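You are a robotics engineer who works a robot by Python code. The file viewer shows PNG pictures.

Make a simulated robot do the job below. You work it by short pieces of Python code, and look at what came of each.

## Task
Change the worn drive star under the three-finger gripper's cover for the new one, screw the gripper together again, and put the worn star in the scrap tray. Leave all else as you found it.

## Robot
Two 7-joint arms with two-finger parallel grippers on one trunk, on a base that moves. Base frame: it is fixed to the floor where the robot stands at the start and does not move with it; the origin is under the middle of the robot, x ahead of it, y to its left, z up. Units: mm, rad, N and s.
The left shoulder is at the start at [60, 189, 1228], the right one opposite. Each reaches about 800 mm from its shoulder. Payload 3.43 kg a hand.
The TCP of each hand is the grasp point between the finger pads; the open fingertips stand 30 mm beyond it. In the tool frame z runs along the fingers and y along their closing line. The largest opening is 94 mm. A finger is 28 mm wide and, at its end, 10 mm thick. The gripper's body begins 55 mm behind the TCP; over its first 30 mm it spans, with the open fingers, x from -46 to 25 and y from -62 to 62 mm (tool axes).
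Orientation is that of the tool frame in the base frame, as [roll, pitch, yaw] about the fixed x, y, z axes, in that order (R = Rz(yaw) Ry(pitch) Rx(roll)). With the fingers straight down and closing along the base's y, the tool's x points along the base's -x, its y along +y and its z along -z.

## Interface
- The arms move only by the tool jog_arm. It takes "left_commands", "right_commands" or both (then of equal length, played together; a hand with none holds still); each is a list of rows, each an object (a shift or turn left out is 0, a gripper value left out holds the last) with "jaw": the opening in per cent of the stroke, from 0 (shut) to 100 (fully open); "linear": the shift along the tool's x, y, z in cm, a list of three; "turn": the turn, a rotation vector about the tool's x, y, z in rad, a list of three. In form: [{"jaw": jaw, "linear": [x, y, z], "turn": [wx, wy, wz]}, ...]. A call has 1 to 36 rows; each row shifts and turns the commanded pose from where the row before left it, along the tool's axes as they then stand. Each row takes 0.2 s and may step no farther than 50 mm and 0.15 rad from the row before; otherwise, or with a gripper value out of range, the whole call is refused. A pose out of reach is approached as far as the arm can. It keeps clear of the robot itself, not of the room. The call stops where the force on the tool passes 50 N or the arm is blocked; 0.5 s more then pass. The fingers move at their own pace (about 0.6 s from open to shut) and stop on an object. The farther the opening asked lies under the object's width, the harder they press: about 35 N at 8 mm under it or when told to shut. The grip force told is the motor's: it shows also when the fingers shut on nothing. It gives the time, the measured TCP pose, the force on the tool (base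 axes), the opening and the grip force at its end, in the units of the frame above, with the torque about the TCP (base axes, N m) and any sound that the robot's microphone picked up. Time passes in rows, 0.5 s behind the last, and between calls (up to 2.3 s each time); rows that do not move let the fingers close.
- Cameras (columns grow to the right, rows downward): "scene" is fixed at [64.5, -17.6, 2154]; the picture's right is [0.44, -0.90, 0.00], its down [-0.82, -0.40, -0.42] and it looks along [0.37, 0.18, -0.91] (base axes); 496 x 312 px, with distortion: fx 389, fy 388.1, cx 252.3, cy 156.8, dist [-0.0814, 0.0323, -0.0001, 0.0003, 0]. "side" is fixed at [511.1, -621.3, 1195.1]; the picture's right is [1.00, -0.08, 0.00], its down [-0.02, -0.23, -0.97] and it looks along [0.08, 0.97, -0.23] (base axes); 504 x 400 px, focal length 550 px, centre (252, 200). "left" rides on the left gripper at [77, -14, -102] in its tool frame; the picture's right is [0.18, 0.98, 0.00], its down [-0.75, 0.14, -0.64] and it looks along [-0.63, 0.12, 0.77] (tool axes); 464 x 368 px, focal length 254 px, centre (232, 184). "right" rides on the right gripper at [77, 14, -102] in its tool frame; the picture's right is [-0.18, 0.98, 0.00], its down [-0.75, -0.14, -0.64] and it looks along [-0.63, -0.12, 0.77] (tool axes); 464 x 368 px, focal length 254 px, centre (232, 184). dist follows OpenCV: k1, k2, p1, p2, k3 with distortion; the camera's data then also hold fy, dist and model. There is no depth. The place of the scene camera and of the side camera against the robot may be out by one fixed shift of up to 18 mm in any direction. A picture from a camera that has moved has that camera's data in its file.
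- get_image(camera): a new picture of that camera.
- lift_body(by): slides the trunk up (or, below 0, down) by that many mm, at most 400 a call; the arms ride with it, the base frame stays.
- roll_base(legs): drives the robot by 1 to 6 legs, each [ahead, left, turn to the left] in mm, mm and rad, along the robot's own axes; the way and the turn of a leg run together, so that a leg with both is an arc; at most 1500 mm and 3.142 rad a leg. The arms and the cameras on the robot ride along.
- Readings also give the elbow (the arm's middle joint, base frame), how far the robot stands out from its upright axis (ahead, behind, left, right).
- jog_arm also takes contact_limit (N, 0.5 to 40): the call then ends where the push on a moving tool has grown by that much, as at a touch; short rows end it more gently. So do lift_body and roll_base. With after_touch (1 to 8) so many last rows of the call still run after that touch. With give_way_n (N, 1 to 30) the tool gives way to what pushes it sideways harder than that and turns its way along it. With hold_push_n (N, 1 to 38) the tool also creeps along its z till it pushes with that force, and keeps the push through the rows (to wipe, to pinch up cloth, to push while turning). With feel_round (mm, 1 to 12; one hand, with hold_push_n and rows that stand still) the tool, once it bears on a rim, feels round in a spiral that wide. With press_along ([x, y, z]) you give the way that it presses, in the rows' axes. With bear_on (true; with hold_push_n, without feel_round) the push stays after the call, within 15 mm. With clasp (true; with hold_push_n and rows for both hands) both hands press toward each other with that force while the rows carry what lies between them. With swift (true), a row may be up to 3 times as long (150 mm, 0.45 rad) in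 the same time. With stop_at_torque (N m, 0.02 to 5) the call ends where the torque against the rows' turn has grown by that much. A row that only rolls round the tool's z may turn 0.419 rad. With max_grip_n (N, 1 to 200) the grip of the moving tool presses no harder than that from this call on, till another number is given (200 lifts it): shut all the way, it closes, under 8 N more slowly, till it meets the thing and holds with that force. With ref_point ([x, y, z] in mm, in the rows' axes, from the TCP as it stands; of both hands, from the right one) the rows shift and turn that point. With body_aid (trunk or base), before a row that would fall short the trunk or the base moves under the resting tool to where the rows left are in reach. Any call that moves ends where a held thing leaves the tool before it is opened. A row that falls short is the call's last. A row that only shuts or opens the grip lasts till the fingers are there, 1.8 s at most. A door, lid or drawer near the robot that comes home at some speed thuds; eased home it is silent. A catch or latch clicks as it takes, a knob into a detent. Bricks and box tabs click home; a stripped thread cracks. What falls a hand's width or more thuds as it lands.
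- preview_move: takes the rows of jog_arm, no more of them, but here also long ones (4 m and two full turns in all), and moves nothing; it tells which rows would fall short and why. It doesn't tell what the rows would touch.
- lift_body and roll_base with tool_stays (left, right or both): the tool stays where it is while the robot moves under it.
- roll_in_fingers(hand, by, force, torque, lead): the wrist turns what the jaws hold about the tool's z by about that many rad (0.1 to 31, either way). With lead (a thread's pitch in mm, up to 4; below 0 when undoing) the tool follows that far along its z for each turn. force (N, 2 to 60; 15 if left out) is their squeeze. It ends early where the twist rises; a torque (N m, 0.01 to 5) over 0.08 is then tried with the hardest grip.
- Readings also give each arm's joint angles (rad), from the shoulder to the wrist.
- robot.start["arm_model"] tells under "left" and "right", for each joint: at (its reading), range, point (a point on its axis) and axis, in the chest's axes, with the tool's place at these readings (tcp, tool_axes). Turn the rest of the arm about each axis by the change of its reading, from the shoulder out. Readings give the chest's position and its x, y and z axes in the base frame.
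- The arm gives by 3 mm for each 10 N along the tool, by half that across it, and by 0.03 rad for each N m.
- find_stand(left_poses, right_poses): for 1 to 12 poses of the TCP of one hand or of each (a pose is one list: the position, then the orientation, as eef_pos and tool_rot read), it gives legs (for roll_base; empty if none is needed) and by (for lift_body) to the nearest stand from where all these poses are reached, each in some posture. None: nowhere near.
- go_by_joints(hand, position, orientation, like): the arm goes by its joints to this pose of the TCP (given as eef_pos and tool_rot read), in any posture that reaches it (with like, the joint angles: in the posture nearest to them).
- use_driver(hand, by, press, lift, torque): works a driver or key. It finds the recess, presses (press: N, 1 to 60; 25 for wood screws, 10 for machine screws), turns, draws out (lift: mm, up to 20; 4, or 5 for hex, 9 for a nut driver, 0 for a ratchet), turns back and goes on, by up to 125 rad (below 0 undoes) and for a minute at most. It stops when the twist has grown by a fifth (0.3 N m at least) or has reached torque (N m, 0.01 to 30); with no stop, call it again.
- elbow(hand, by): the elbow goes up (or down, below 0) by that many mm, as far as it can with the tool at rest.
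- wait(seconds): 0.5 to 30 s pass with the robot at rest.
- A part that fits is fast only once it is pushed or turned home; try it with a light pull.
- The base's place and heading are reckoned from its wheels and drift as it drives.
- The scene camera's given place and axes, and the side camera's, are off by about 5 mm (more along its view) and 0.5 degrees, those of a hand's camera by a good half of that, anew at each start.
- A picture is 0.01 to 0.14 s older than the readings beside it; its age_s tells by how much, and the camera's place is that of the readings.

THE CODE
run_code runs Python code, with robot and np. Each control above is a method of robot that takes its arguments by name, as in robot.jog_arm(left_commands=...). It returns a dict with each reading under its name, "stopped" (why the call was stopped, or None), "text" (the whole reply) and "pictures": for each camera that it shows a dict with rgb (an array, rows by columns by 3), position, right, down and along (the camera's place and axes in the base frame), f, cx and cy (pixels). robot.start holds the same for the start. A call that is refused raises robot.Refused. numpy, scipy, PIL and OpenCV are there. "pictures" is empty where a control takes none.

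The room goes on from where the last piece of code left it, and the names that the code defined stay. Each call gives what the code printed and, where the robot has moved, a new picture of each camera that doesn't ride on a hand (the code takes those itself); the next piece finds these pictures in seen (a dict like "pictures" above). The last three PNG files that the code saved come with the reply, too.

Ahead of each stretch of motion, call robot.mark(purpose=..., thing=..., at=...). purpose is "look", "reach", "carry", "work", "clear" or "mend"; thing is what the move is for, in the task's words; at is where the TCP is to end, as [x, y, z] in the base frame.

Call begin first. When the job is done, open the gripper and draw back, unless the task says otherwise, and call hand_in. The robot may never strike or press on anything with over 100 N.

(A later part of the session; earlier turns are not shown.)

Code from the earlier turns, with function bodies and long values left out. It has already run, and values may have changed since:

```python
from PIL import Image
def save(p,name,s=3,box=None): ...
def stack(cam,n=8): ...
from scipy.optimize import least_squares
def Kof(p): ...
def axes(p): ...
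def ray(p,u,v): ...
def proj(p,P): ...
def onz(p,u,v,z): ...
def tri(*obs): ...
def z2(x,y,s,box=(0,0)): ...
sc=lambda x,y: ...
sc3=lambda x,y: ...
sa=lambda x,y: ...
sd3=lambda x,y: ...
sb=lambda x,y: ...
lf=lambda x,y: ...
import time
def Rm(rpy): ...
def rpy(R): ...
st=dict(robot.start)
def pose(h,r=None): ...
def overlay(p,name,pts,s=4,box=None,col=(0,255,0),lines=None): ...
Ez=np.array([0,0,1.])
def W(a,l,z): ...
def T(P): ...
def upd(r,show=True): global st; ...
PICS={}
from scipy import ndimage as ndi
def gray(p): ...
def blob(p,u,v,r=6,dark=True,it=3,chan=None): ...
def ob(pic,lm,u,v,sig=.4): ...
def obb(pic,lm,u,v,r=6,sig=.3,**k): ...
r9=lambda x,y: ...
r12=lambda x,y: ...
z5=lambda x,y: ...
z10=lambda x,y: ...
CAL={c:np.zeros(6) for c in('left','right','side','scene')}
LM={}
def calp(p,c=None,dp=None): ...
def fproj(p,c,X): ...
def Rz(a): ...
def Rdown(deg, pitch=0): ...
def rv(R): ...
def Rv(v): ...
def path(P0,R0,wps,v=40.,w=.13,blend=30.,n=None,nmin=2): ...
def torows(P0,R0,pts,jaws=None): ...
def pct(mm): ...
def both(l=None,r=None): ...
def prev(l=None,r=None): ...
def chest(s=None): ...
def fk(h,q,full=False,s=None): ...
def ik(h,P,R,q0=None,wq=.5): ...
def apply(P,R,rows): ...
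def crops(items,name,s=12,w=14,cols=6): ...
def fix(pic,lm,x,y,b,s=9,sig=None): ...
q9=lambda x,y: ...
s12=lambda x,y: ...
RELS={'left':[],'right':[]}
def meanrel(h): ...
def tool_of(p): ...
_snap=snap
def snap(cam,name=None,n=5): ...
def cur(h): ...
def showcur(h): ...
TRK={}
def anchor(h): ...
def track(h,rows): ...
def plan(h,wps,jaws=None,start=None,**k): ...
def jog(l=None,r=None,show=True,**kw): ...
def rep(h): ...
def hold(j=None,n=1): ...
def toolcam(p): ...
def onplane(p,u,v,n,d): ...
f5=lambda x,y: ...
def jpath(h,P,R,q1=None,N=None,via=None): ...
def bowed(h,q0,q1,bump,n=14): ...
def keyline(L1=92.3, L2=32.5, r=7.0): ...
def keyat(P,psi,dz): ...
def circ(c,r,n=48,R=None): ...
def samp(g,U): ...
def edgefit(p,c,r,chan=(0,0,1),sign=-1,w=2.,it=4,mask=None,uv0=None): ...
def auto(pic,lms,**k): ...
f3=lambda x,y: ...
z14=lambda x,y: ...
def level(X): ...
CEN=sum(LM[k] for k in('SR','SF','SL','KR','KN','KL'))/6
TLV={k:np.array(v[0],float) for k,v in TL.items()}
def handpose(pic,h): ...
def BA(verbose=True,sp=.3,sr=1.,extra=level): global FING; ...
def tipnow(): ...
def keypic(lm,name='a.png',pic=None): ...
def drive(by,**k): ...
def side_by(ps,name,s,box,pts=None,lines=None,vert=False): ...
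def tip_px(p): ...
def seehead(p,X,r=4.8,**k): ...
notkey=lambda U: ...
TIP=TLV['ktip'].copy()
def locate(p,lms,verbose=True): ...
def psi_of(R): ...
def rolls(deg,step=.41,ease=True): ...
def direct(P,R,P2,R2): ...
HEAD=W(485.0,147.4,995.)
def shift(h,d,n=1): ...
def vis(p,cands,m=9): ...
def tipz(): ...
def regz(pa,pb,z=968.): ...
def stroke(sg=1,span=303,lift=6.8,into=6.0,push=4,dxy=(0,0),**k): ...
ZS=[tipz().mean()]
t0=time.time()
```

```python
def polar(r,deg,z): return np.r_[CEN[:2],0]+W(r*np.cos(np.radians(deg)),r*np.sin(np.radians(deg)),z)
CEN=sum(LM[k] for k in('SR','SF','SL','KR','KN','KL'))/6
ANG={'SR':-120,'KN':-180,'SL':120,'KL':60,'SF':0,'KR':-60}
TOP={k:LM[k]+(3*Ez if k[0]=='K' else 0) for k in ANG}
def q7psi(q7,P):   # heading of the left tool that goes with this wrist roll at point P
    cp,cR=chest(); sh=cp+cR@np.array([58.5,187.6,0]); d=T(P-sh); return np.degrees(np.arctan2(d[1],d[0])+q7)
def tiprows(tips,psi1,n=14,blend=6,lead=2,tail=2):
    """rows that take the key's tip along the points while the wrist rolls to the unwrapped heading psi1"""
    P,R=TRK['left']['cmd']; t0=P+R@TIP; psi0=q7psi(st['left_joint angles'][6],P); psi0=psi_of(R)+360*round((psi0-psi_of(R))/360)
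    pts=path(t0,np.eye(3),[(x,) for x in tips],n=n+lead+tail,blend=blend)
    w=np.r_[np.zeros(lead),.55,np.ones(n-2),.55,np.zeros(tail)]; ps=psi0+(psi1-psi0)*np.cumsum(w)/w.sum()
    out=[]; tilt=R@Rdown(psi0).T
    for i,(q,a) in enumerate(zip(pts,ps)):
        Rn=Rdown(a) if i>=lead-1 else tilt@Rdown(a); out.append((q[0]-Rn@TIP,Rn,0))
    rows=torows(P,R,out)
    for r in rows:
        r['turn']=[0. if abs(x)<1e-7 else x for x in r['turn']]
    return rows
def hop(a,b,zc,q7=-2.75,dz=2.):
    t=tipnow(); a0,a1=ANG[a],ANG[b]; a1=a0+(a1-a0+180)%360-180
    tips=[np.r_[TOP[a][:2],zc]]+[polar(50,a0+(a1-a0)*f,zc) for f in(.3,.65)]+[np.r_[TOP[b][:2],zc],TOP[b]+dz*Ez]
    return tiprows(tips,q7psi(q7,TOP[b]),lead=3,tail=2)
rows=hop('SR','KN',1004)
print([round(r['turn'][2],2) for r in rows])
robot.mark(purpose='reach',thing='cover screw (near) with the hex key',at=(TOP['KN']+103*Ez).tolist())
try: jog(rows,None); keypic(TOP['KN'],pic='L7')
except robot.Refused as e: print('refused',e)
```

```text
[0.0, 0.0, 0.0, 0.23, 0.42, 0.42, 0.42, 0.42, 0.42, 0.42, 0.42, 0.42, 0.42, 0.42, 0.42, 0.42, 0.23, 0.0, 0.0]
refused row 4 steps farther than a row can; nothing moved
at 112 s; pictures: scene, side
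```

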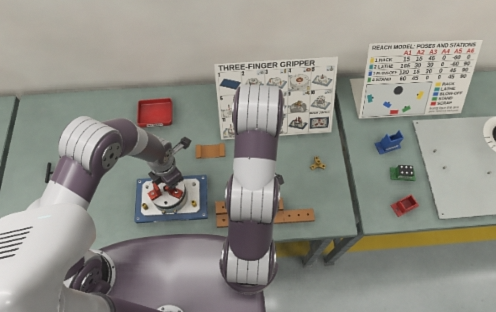

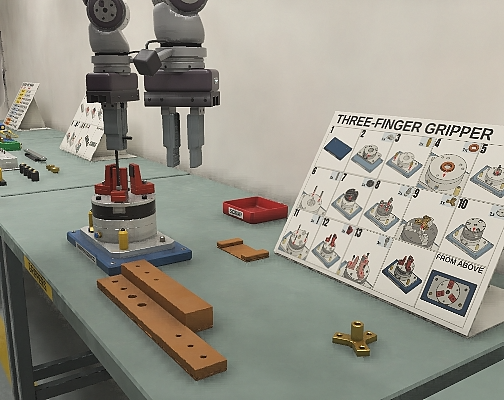

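```python
def hop(a,b,zc,q7=-2.75,dz=2.):
    a0,a1=ANG[a],ANG[b]; a1=a0+(a1-a0+180)%360-180
    tips=[np.r_[TOP[a][:2],zc]]+[polar(50,a0+(a1-a0)*f,zc) for f in(.3,.65)]+[np.r_[TOP[b][:2],zc],TOP[b]+dz*Ez]
    return tiprows(tips,q7psi(q7,TOP[b]),n=16,lead=3,tail=2)
rows=hop('SR','KN',1004)
try: jog(rows,None); keypic(TOP['KN'],pic='L7')
except robot.Refused as e: print('refused',e)
```

```text
refused row 4 steps farther than a row can; nothing moved
at 112 s; pictures: scene, side
```

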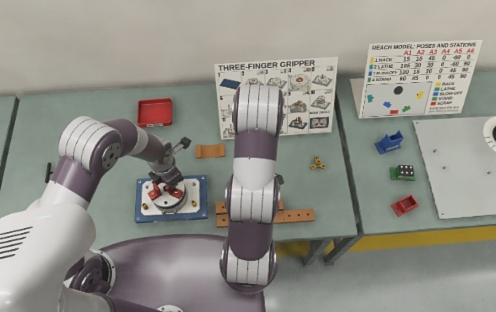

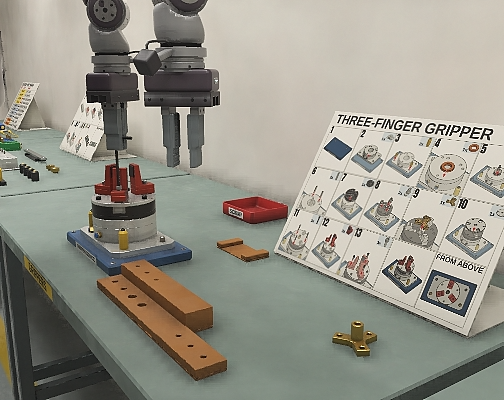

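```python
jog(rows,None,swift=True); keypic(TOP['KN'],pic='L7')
```

```text
t 116.9 stopped: None {}
  left [ 458.89  186.49 1076.29] tilt [-2.  2.] psi 177.3 | -cmd [-0.2  0.4 -0.4] | F [-0.8  0.1 -1.2] M [0.01 0.03 0.  ] op 4.1 gf 35.3 q [-0.456, 0.316, 0.723, 1.902, -0.005, 0.201, -2.738]
tip-screw [-0.61  1.1   1.13]
at 117 s; pictures: scene, side, a.png
```

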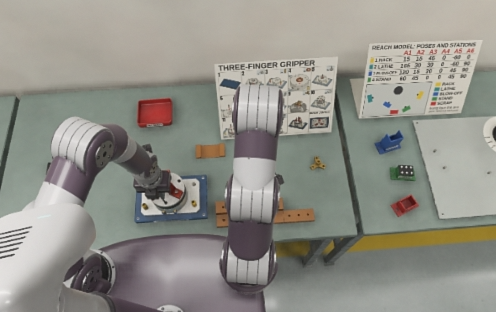

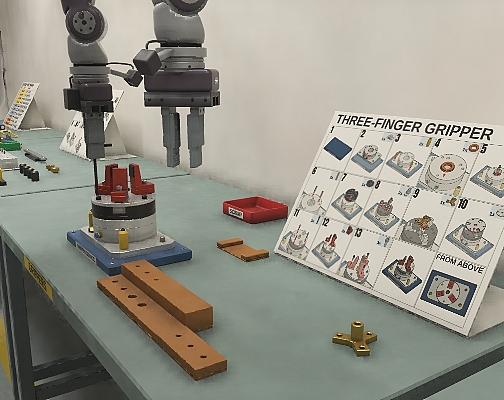

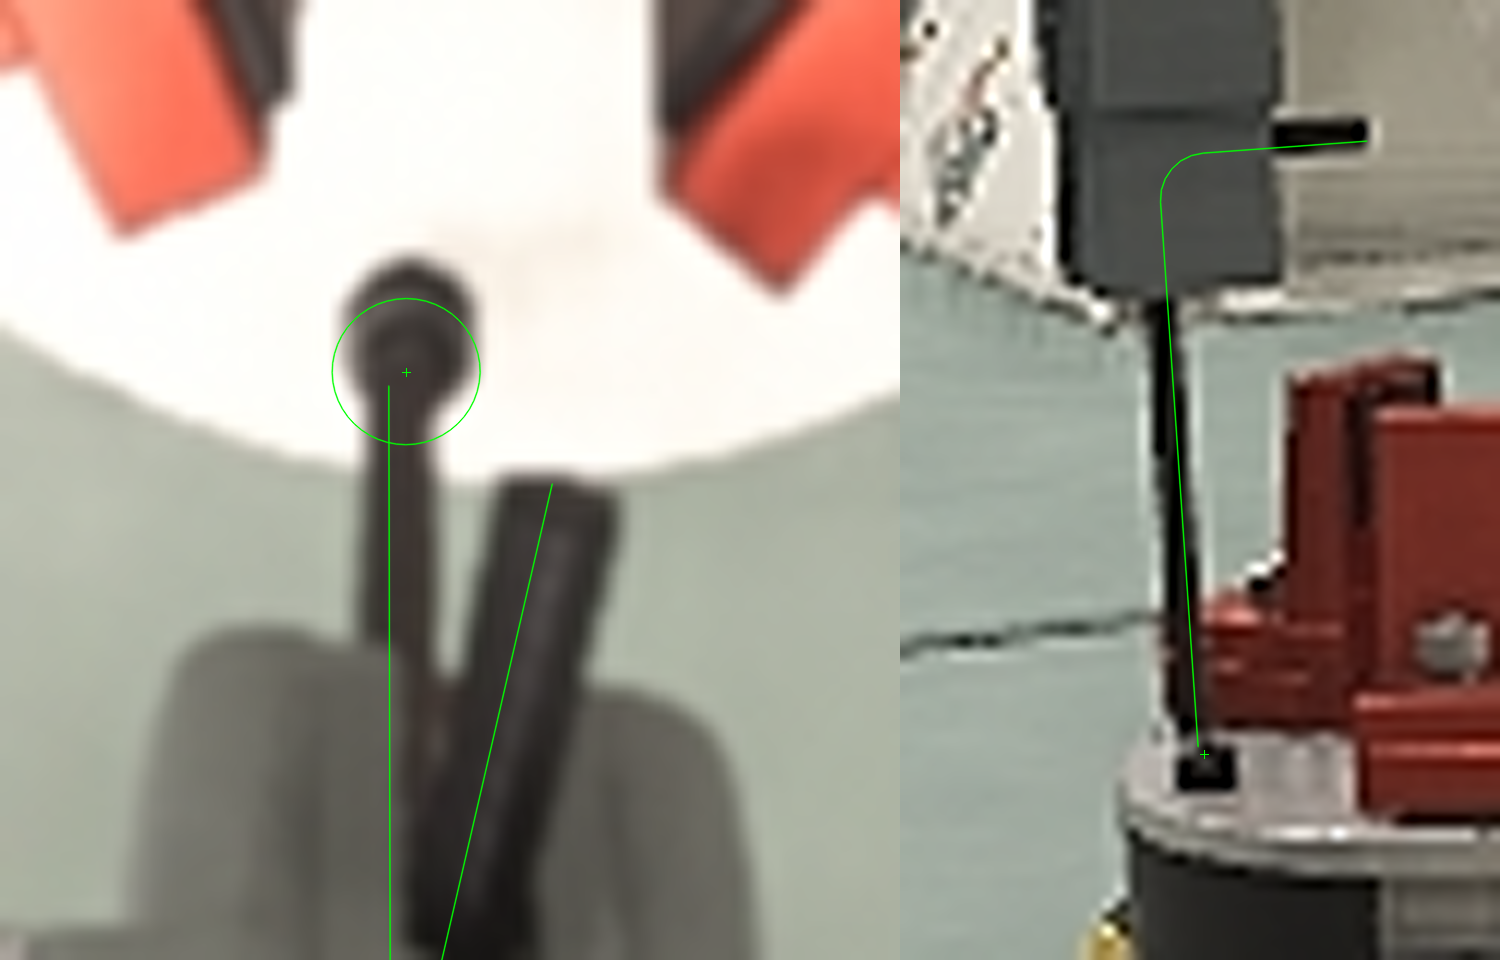

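```python
for h in RELS:
    a=np.array([r[0] for r in RELS[h]]); print(h,len(a),a.mean(0),a.std(0)); print(meanrel(h)[1].round(4).tolist())
print(np.array([r[0] for r in RELS['left']]).round(1).tolist())
```

```text
left 19 [  77.46  -14.35 -101.46] [0.82 0.97 0.69]
[[0.1845, 0.9828, 0.0001], [-0.7536, 0.1415, -0.6419], [-0.6309, 0.1183, 0.7668]]
right 10 [  77.42   13.91 -102.05] [1.04 0.69 0.67]
[[-0.1842, 0.9829, 0.0005], [-0.7532, -0.1408, -0.6425], [-0.6315, -0.1188, 0.7663]]
[[77.7, -13.4, -101.0], [77.3, -13.7, -101.3], [77.3, -13.7, -101.4], [77.6, -14.3, -101.4], [79.3, -15.5, -102.5], [77.2, -15.1, -101.6], [77.0, -16.4, -102.1], [76.4, -15.7, -100.6], [77.4, -13.8, -99.8], [77.9, -14.1, -101.6], [76.8, -15.9, -102.3], [78.1, -15.0, -102.5], [78.6, -14.6, -101.3], [77.7, -13.3, -101.9], [78.2, -13.2, -101.7], [76.4, -13.3, -101.6], [75.6, -13.2, -100.3], [77.7, -14.1, -101.0], [77.3, -14.6, -102.0]]
at 117 s; pictures: none, as the robot has not moved
```

```python
_A=np.array([[.18435,.98286,0],[-.7534,.14125,-.6422],[-.6312,.1184,.76655]]); U,_,Vt=np.linalg.svd(_A); _A=U@Vt
_M=np.diag([1,-1,1.]); _AR=np.diag([-1,1,1.])@_A@_M
def meanrel(h): return (np.array([77.45,-14.15,-101.7]),_A) if h=='left' else (np.array([77.45,14.15,-101.7]),_AR)
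snap=_snap
def cur(h):
    P1,R1=tool_of(snap(h,n=1)); P2,R2=pose(h); return (P1+P2)/2,R1@Rv(rv(R1.T@R2)/2)
BA(False,sp=.55,sr=1.5); TIP=TLV['ktip'].copy(); print(CAL,TIP)
CEN=sum(LM[k] for k in('SR','SF','SL','KR','KN','KL'))/6; TOP={k:LM[k]+(3*Ez if k[0]=='K' else 0) for k in ANG}
def keypic(X,name='a.png',pic=None,side=True):
    L=snap('left',pic); PL,RL=tool_of(L)
    a=overlay(calp(L),None,[X],12,(200,65,275,145),lines=[PL+(TIP+keyline())@RL.T,circ(X,5)])
    S=snap('side'); u,v=proj(calp(S),X)[0].astype(int); PL,RL=cur('left')
    b=overlay(calp(S),None,[X],12,(u-25,v-62,u+25,v+18),lines=[PL+(TIP+keyline())@RL.T])
    Image.fromarray(np.hstack([a,b])).save(name); return L
def keyoff(lm,X,L=None):
    """tip minus head centre, seen in one picture (bench axes)"""
    L=L or snap('left'); q=calp(L); P,R=tool_of(L)
    if lm[0]=='S': uv,dr=edgefit(q,X,4.8,(0,.3,1),-1,w=2.5,mask=notkey); Y=onz(q,*uv,X[2])
    else:
        # black head: its far side is the lower rim's outline, its flanks the cylinder's
        u0=proj(q,X-6*Ez)[0]; uv,dr=edgefit(q,X-6*Ez,4.8,(1,1,1),+1,w=3.,mask=lambda U:U[:,1]<U[:,1].mean()+2.); Y=onz(q,*uv,X[2]-6)+6*Ez
    d=T(P+R@TIP-Y); d[2]=(tipnow()-X)[2]; print('  seen tip-head',d.round(2),'dr %.2f'%dr); return d
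d=keyoff('KN',TOP['KN'],PICS['L7'])
```

```text
{'left': array([-1.38,  0.67,  1.13,  1.13, -0.96,  1.26]), 'right': array([ 0.03, -1.57,  7.15,  0.4 ,  5.27, -0.39]), 'side': array([  6.15,  -4.35, -10.91,  -3.36,   6.2 ,  -4.3 ]), 'scene': array([ 9.86, -7.51, -7.32, -6.65, -8.24,  0.32])} [ -1.1   -0.02 100.96]
  seen tip-head [-1.45  0.88  1.17] dr -0.17
at 117 s; pictures: none, as the robot has not moved
```

```python
robot.mark(purpose='work',thing='cover screw (near): undo',at=(TOP['KN']+99*Ez).tolist())
jog(shift('left',W(-d[0],-d[1],-.3))+shift('left',W(0,0,-1.8)),None)
d=keyoff('KN',TOP['KN'])
r=jog([{'turn':[0,0,-.1]}]*16,None,hold_push_n=5,ref_point=TIP.tolist(),stop_at_torque=.12); print(tipz())
keypic(TOP['KN'])
```

```text
t 117.6 stopped: None {}
  left [ 460.46  186.18 1073.65] tilt [-4.  5.] psi 176.8 | -cmd [-0.   0.7 -0.7] | F [-0.2 -0.9  0.3] M [-0.02  0.05  0.  ] op 4.1 gf 35.4 q [-0.457, 0.328, 0.724, 1.892, -0.007, 0.201, -2.744]
  seen tip-head [ 0.82  0.19 -1.13] dr -0.06
t 121.6 stopped: None {}
  left [ 458.24  186.32 1070.04] tilt [-9. -6.] psi -91.2 | -cmd [0. 0. 0.] | F [-0.9 -0.1  2.2] M [-0.15  0.08 -0.04] op 4.1 gf 34.5 q [-0.447, 0.344, 0.712, 1.906, 0.047, 0.183, -1.201]
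[969.05 969.09 970.5 ]
at 122 s; pictures: scene, side, a.png
```

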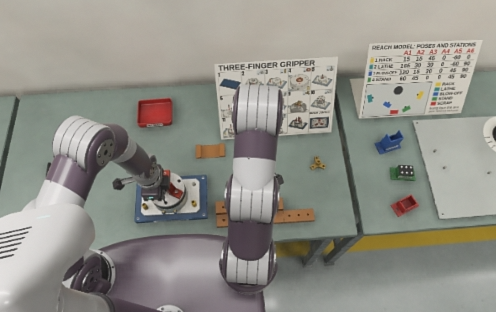

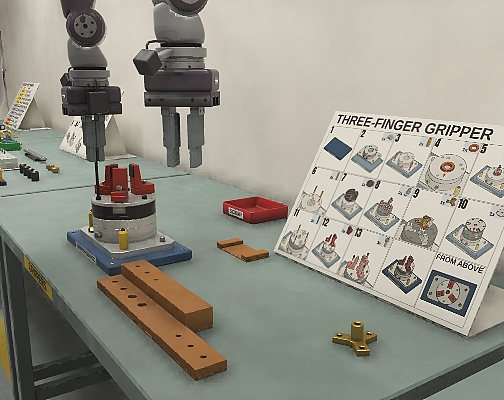

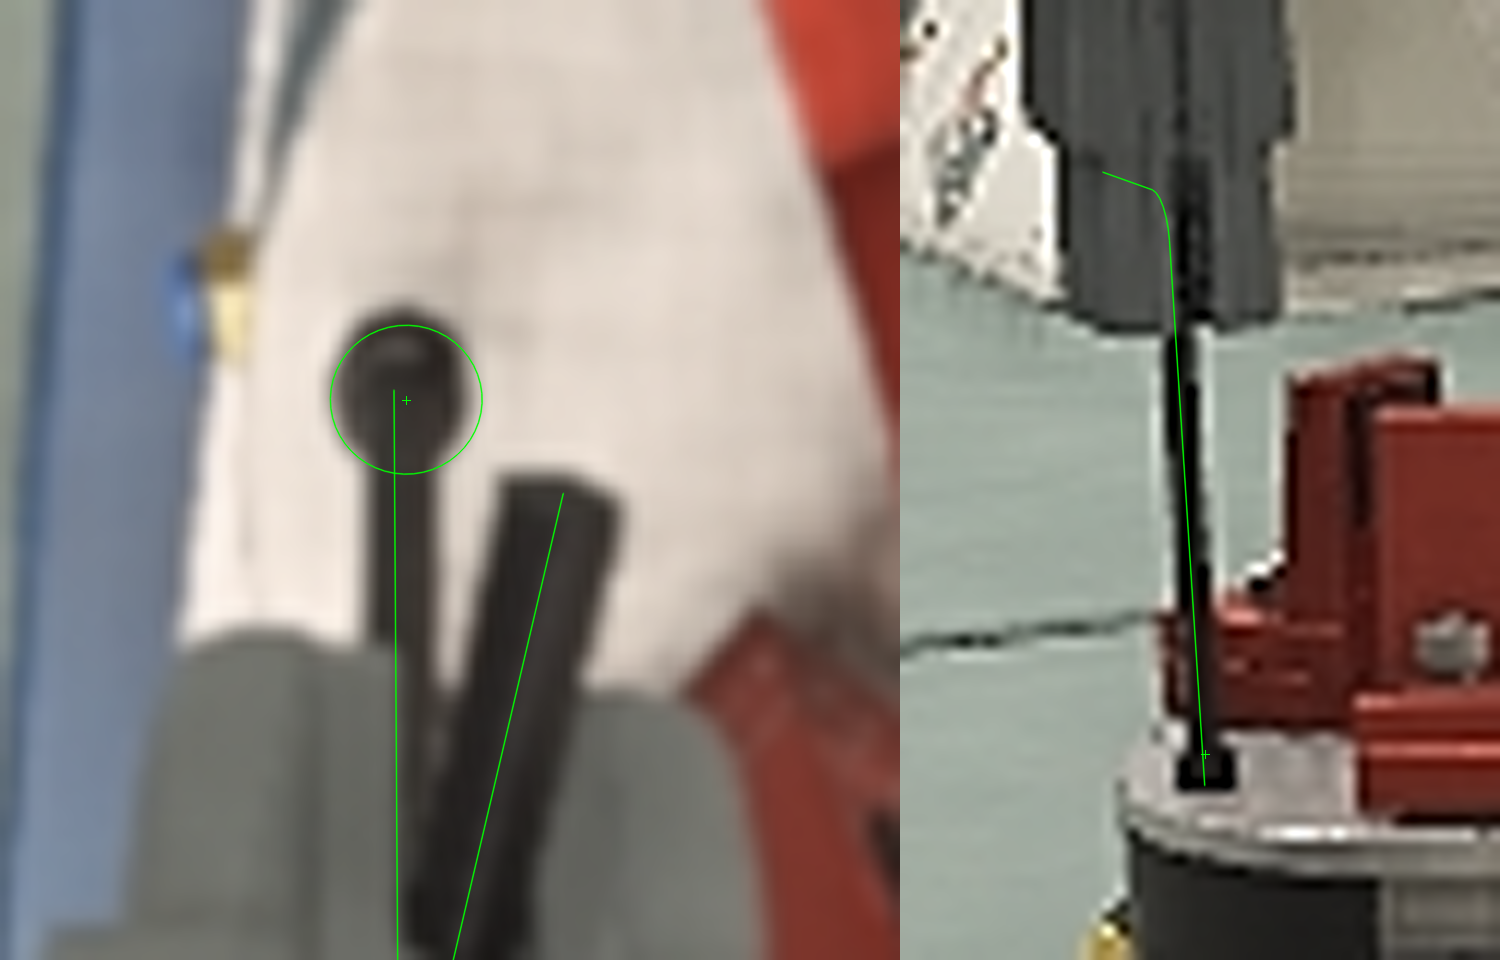

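```python
r=jog([{'turn':[0,0,-.1]}]*3+rolls(np.degrees(3.7)),None,hold_push_n=5,ref_point=TIP.tolist(),stop_at_torque=.08); print(tipz())
keypic(TOP['KN'])
```

```text
t 124.7 stopped: None {}
  left [ 459.68  185.29 1071.55] tilt [-4.  2.] psi 137.7 | -cmd [0. 0. 0.] | F [-0.4  0.5  6. ] M [0.14 0.04 0.  ] op 4.1 gf 35.3 q [-0.457, 0.374, 0.668, 1.925, -0.003, 0.18, 2.857]
[971.24 970.6  971.07]
at 125 s; pictures: scene, side, a.png
```

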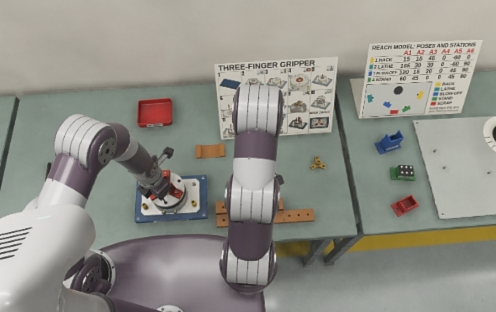

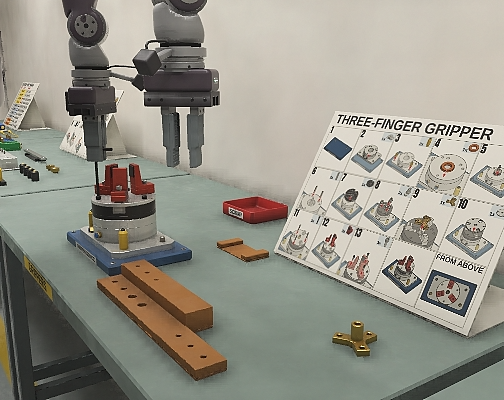

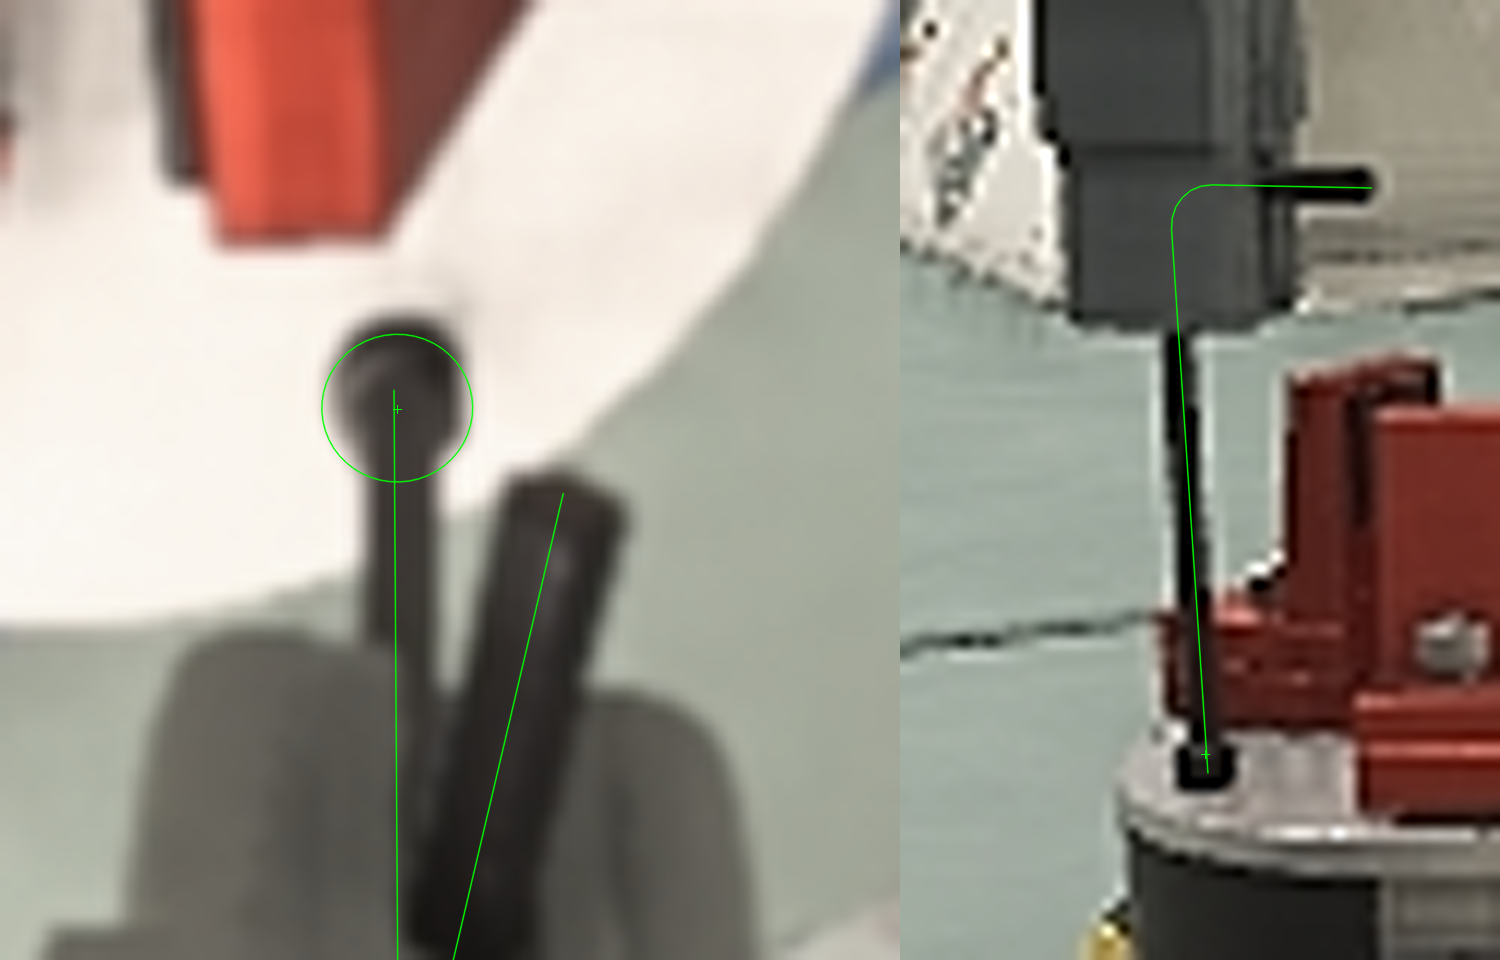

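```python
def fkz():
    P,R=fk('left',st['left_joint angles']); return float((P+R@TIP)[2])
def undo_rest(nmax=6,z0=None,total=None):
    zs=[fkz()]
    for i in range(nmax):
        if stroke() is None: break
        zs.append(fkz())
        if zs[-1]-zs[-2]<.45: break
    print('fk heights',np.round(zs,2)); return zs
zs=undo_rest(4); keypic(TOP['KN']+3.5*Ez)
```

```text
in: F [0.2 2.2 2.6] z [970.2 970.1 971.2]  | end: F [-0.5 -0.4  3.2] M [-0.1  -0.03 -0.03] z [971.  971.2 972. ] mean 971.43 tip [458.2 186.1] q7 2.826 t 131.9  
  in: F [-0.4 -0.6  1.2] z [972.1 971.8 972. ]  | end: F [0.4 1.6 1.7] M [ 0.13 -0.   -0.05] z [972.  972.2 972.3] mean 972.19 tip [458.5 186.1] q7 2.876 t 139.5  
fk heights [971.07 972.01 972.29]
at 140 s; pictures: scene, side, a.png
```

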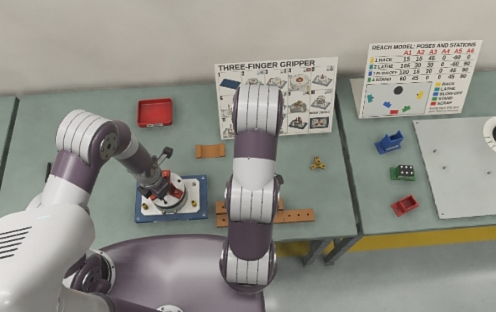

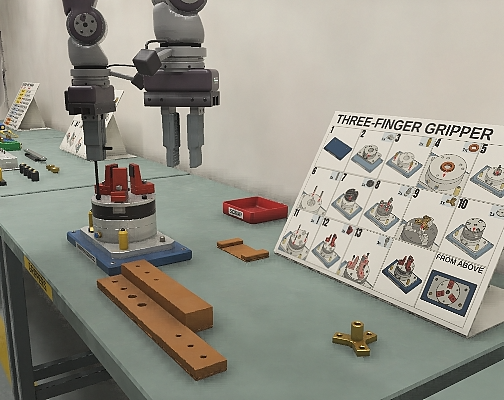

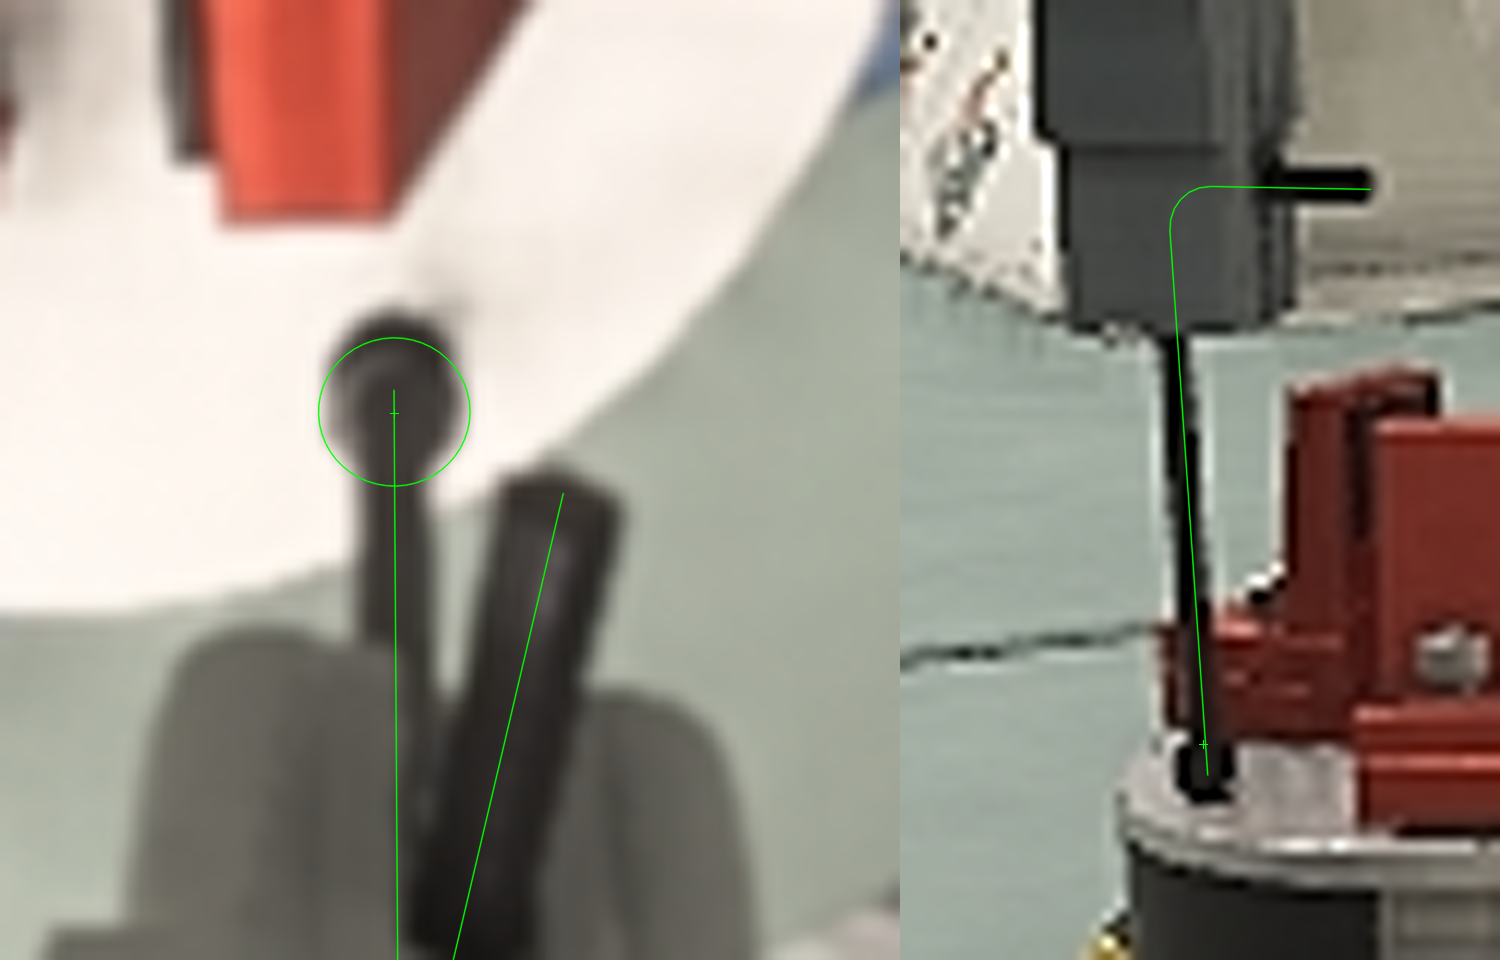

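```python
def rise(pa,pb):
    """height gain of the camera from picture a to b, by dense alignment on the level faces (cover, flange, plate, bench)"""
    qa=calp(pa); ga,gb=[ndi.gaussian_filter(p['rgb'].astype(float),(.9,.9,0)) for p in(pa,pb)]
    feats=[]
    # fixed edges: circles and small landmarks with known heights
    for l in ('p1','p2','p3','p4','t1','t2','t3','d1','d2','b1','b2','KN','KR','KL','SF','SL','SR'):
        u,v=proj(qa,LM[l])[0]
        if l in BUSY or not(12<u<452 and 12<v<190) or (180<u<295 and v>85): continue
        feats.append(np.vstack([circ(LM[l],r,16)[:-1] for r in(3,4.2,5.4,6.6)]))
    rim=np.vstack([circ(np.r_[CEN[:2],967.3],r,120)[:-1] for r in(59,60,61)]); d=T(rim-CEN); an=np.degrees(np.arctan2(d[:,1],d[:,0]))
    rim=rim[np.abs((an+60)%120-60)>32]; feats.append(rim)
    X=np.vstack(feats); U=proj(qa,X); k=(U[:,0]>6)&(U[:,0]<458)&(U[:,1]>6)&(U[:,1]<190)&~((U[:,0]>195)&(U[:,0]<280)&(U[:,1]>95)); X=X[k]; U=U[k]
    Ia=np.concatenate([samp(ga[...,c],U) for c in range(3)]); c0=CAL[pb['cam']]
    def f(x):
        V=fproj(pb,c0+x[:6],X); return np.r_[(np.concatenate([samp(gb[...,c],V) for c in range(3)])*(1+x[6])-Ia)/12,x[:6]/np.array([.8]*3+[2.]*3)]
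    x=least_squares(f,np.zeros(7),loss='soft_l1',diff_step=None,x_scale=[1]*6+[.01]).x
    qb=calp(pb,c0+x[:6]); tc=toolcam(pb); tip=lambda q:q['position']+axes(q).T@axes(tc)@(TIP-tc['position'])
    return (tip(qb)-tip(qa))[2]
BUSY={'KN','SR'}
def undo_rest(nmax=6,thr=.45):
    zs=[fkz()]; rs=[]; pa=snap('left',n=3)
    for i in range(nmax):
        if stroke() is None: break
        pb=snap('left',n=3); zs.append(fkz()); rs.append(rise(pa,pb)); pa=pb; print('     rise %.2f (fk %.2f)'%(rs[-1],zs[-1]-zs[-2]))
        if .7*rs[-1]+.3*(zs[-1]-zs[-2])<thr: break
    return zs,rs
undo_rest(1); keypic(TOP['KN']+3.5*Ez)
```

```text
in: F [-0.7  0.3 11.3] z [975.3 975.6 976.1]  | end: F [-0.8  1.7  5.3] M [0.13 0.07 0.01] z [975.3 975.  976.1] mean 975.48 tip [459.1 184.6] q7 2.883 t 146.8  
     rise 3.14 (fk 3.85)
at 147 s; pictures: scene, side, a.png
```

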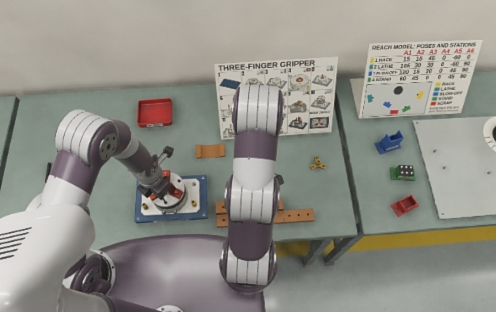

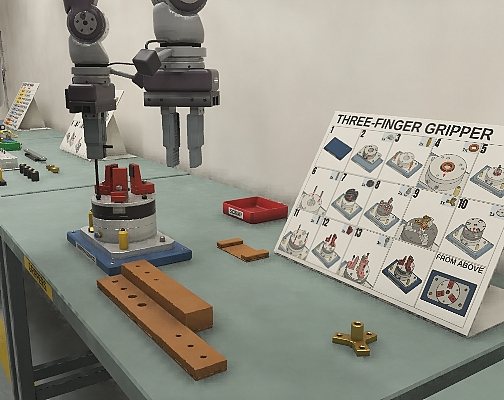

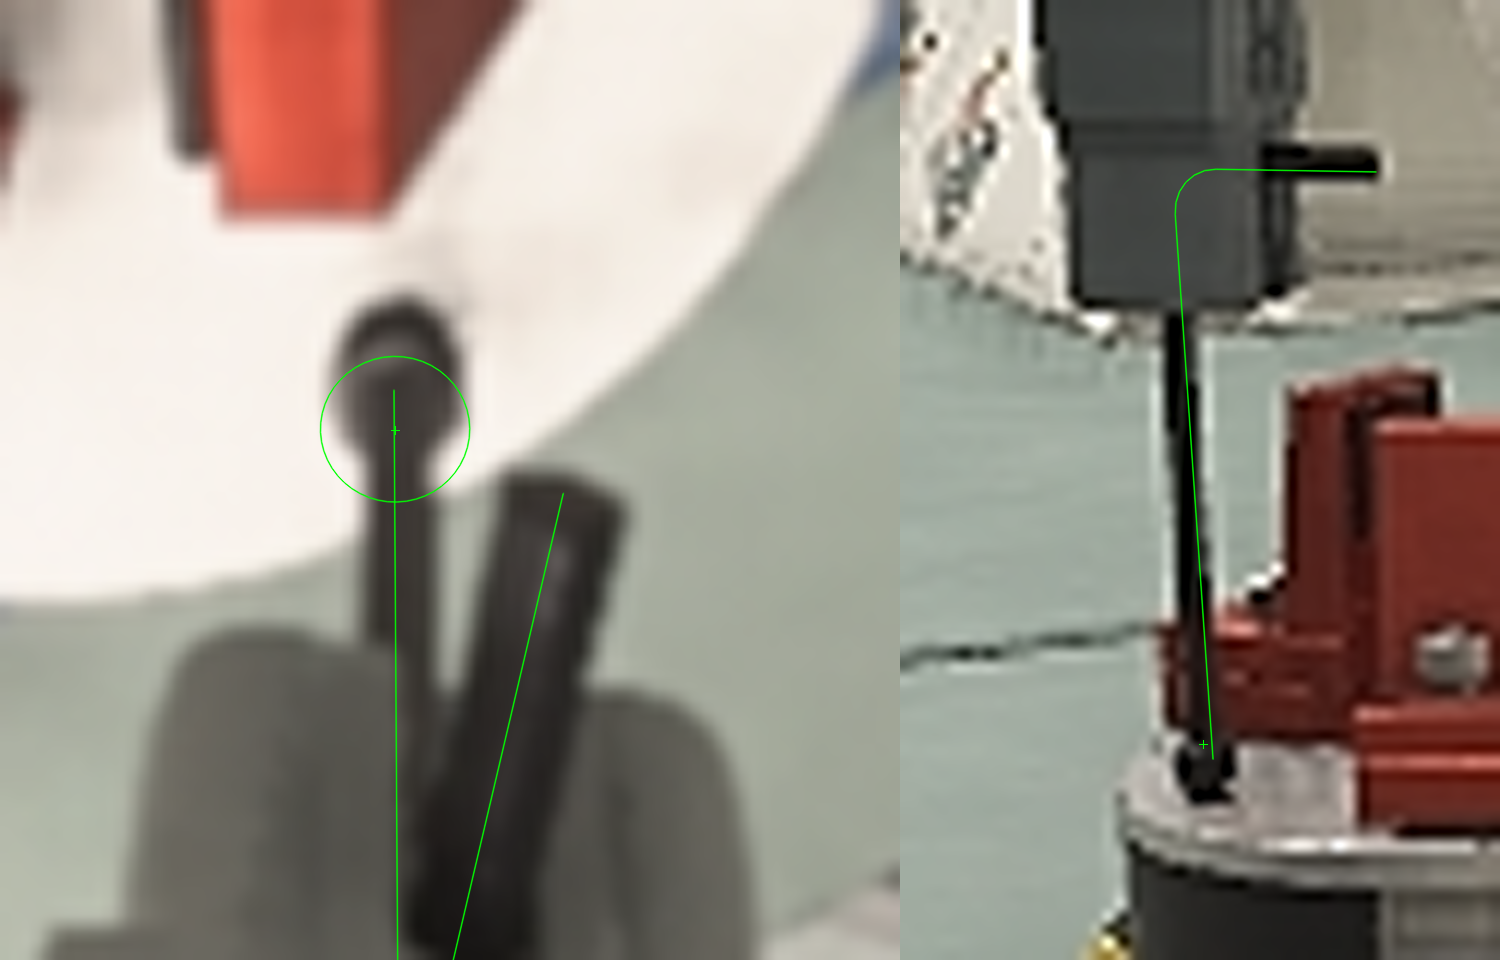

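```python
def qj(rows,**k):
    r=robot.jog_arm(left_commands=rows,**k); upd(r,False); anchor('left'); return r
def Fl(): return T(st['left_contact_force'])
def setin(lm,head,gap,depth=3.3,tries=2):
    """from gap mm above the head: centre by the camera and go into the socket"""
    d=keyoff(lm,head)
    qj(shift('left',W(-d[0],-d[1],-.5*gap))+shift('left',W(0,0,-.5*gap-depth),2))
    print('  in: F',Fl().round(1),'z',tipz().round(1)); return Fl()[2]<5.5
robot.mark(purpose='mend',thing='cover screw (near): set the key in again',at=(TOP['KN']+99*Ez).tolist())
HK=TOP['KN']+2.1*Ez
qj([{'linear':[0,0,-.45]}]+rolls(-303),ref_point=TIP.tolist())
g=(tipnow()-HK)[2]; print('gap',g)
ok=setin('KN',HK,g); pa=keypic(HK)
```

```text
gap 2.4613974380705486
  seen tip-head [ 1.37 -0.3   2.46] dr -0.34
  in: F [1.1 1.9 8.4] z [974.8 975.  975.9]
at 151 s; pictures: scene, side, a.png
```

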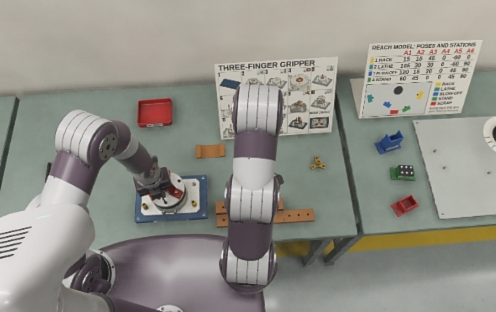

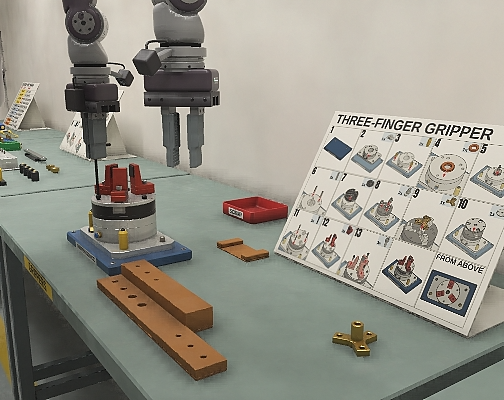

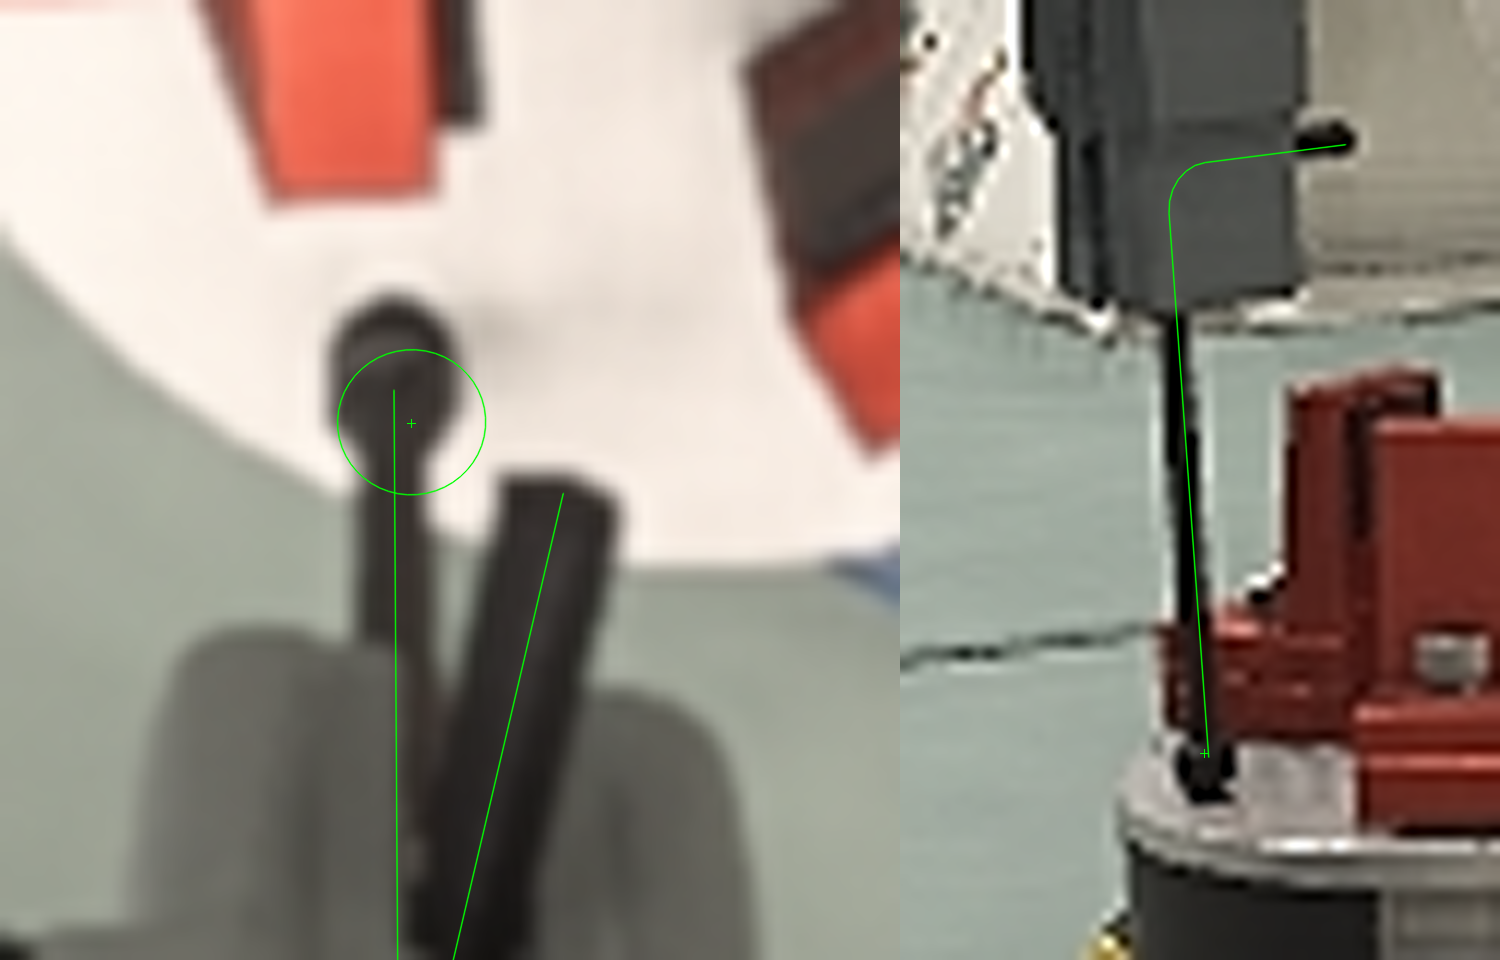

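```python
qj([{'turn':[0,0,-.1]}]*12,hold_push_n=5,ref_point=TIP.tolist()); print(Fl(),T(st['left_wrist_torque']),tipz()); keypic(HK);
```

```text
[-0.38 -1.28  5.5 ] [-0.02  0.03 -0.03] [975.55 975.13 974.87]
at 154 s; pictures: scene, side, a.png
```

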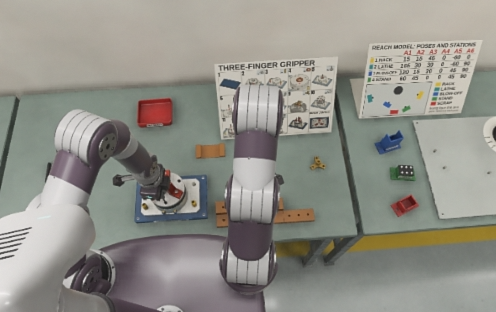

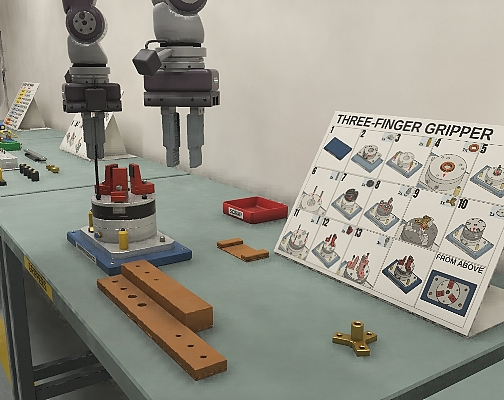

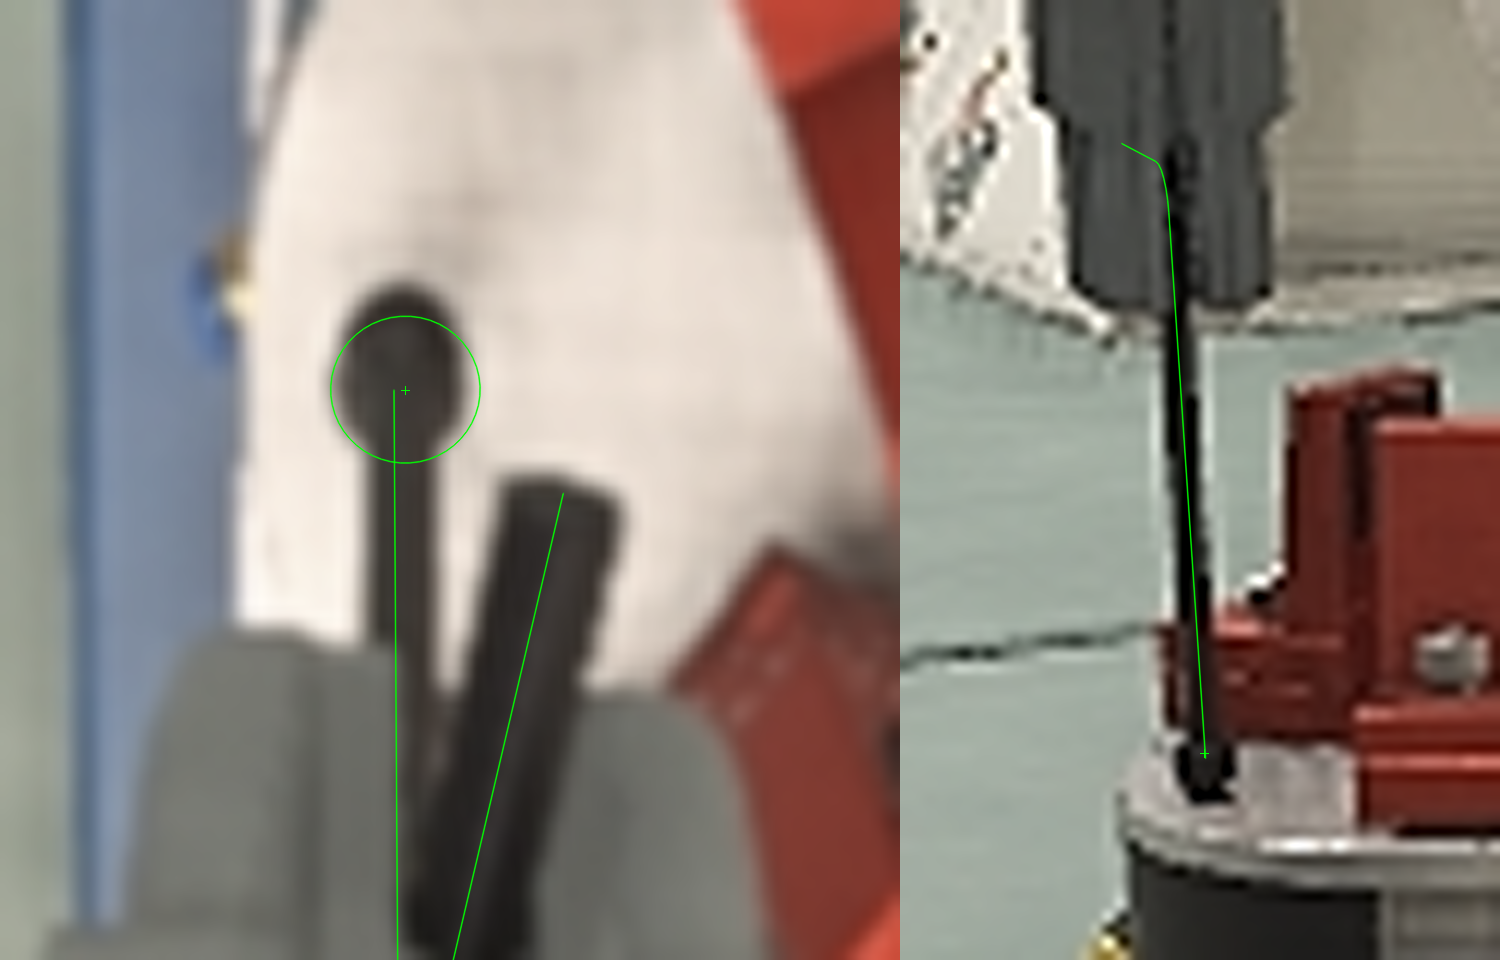

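```python
def hop(a,b,zc,q7=-2.75,dz=2.):
    a0,a1=ANG[a],ANG[b]; a1=a0+(a1-a0+180)%360-180
    tips=[np.r_[TOP[a][:2],zc]]+[polar(50,a0+(a1-a0)*f,zc) for f in(.3,.65)]+[np.r_[TOP[b][:2],zc],TOP[b]+dz*Ez]
    n=max(7,int(np.ceil(abs(q7-st['left_joint angles'][6])/.37+1)))
    return tiprows(tips,q7psi(q7,TOP[b]),n=n,lead=3,tail=2)
def first(lm,sg=1,qend=2.8,head=None,**k):
    head=TOP[lm] if head is None else head
    d=keyoff(lm,head); qj(shift('left',W(-d[0],-d[1],-.4*d[2]))+shift('left',W(0,0,-.6*d[2]-1.2)))
    print('  on: F',Fl().round(1),'z',tipz().round(1))
    rest=abs(sg*qend-st['left_joint angles'][6])-1.0
    r=qj([{'turn':[0,0,-sg*.1]}]*10+rolls(sg*np.degrees(rest)),hold_push_n=5,ref_point=TIP.tolist(),**k)
    print('  end: F',Fl().round(1),'M',T(st['left_wrist_torque']),'z',tipz().round(1),'depth %.1f'%(head[2]-tipz().mean()),r['stopped'] or '')
    return head[2]-tipz().mean()
def stroke(sg=1,span=303,lift=6.6,into=5.8,push=4,**k):
    qj([{'linear':[0,0,-lift/20]}]*2+rolls(-sg*span)+[{'linear':[0,0,into/30]}]*3,ref_point=TIP.tolist()); F=Fl()
    print('  in: F',F.round(1),'z',tipz().round(1),st['stopped'] or '',end='')
    if st['stopped'] or F[2]>7.5: print(' MISSED'); return None
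    r=qj(rolls(sg*span),ref_point=TIP.tolist(),hold_push_n=push,**k)
    z=tipz(); print(' | end: F',Fl().round(1),'M',T(st['left_wrist_torque']),'z',z.round(1),'mean %.2f'%z.mean(),'tip',T(tipnow())[:2].round(1),'q7',st['left_joint angles'][6],'t',r['t'],r['stopped'] or '',r.get('sound',''))
    return z.mean() if not r['stopped'] else None
robot.mark(purpose='reach',thing='finger screw (left) with the hex key',at=(TOP['SL']+103*Ez).tolist())
jog(hop('KN','SL',1002),None,swift=True)
robot.mark(purpose='work',thing='finger screw (left): undo',at=(TOP['SL']+99*Ez).tolist())
BUSY={'KN','SR','SL'}
dep=first('SL',stop_at_torque=.3)
if dep>1.8 and not st['stopped']: undo_rest(4)
keypic(TOP['SL']+3*Ez);
```

```text
t 156.7 stopped: None {}
  left [ 484.33  222.72 1094.4 ] tilt [4. 3.] psi -173.9 | -cmd [-0.7 -0.6 -1. ] | F [ 0.4 -0.1 -0.8] M [ 0.    0.   -0.01] op 4.1 gf 34.8 q [-0.311, 0.428, 0.456, 2.049, -0.023, 0.208, -2.712]
  seen tip-head [-1.79 -0.43 -0.02] dr -0.17
  on: F [-0.2 -0.3  0.2] z [993.  993.  994.7]
  end: F [-1.3  0.4  2.4] M [ 0.08  0.2  -0.02] z [990.4 990.9 991.9] depth 2.4 
  in: F [-1.4 -0.2 -0.1] z [990.3 989.8 991.7]  | end: F [-2.  -0.   6.2] M [ 0.12  0.13 -0.01] z [990.5 990.7 990.1] mean 990.44 tip [485.7 223.7] q7 2.806 t 169.8  
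     rise -0.35 (fk -1.81)
at 170 s; pictures: scene, side, a.png
```

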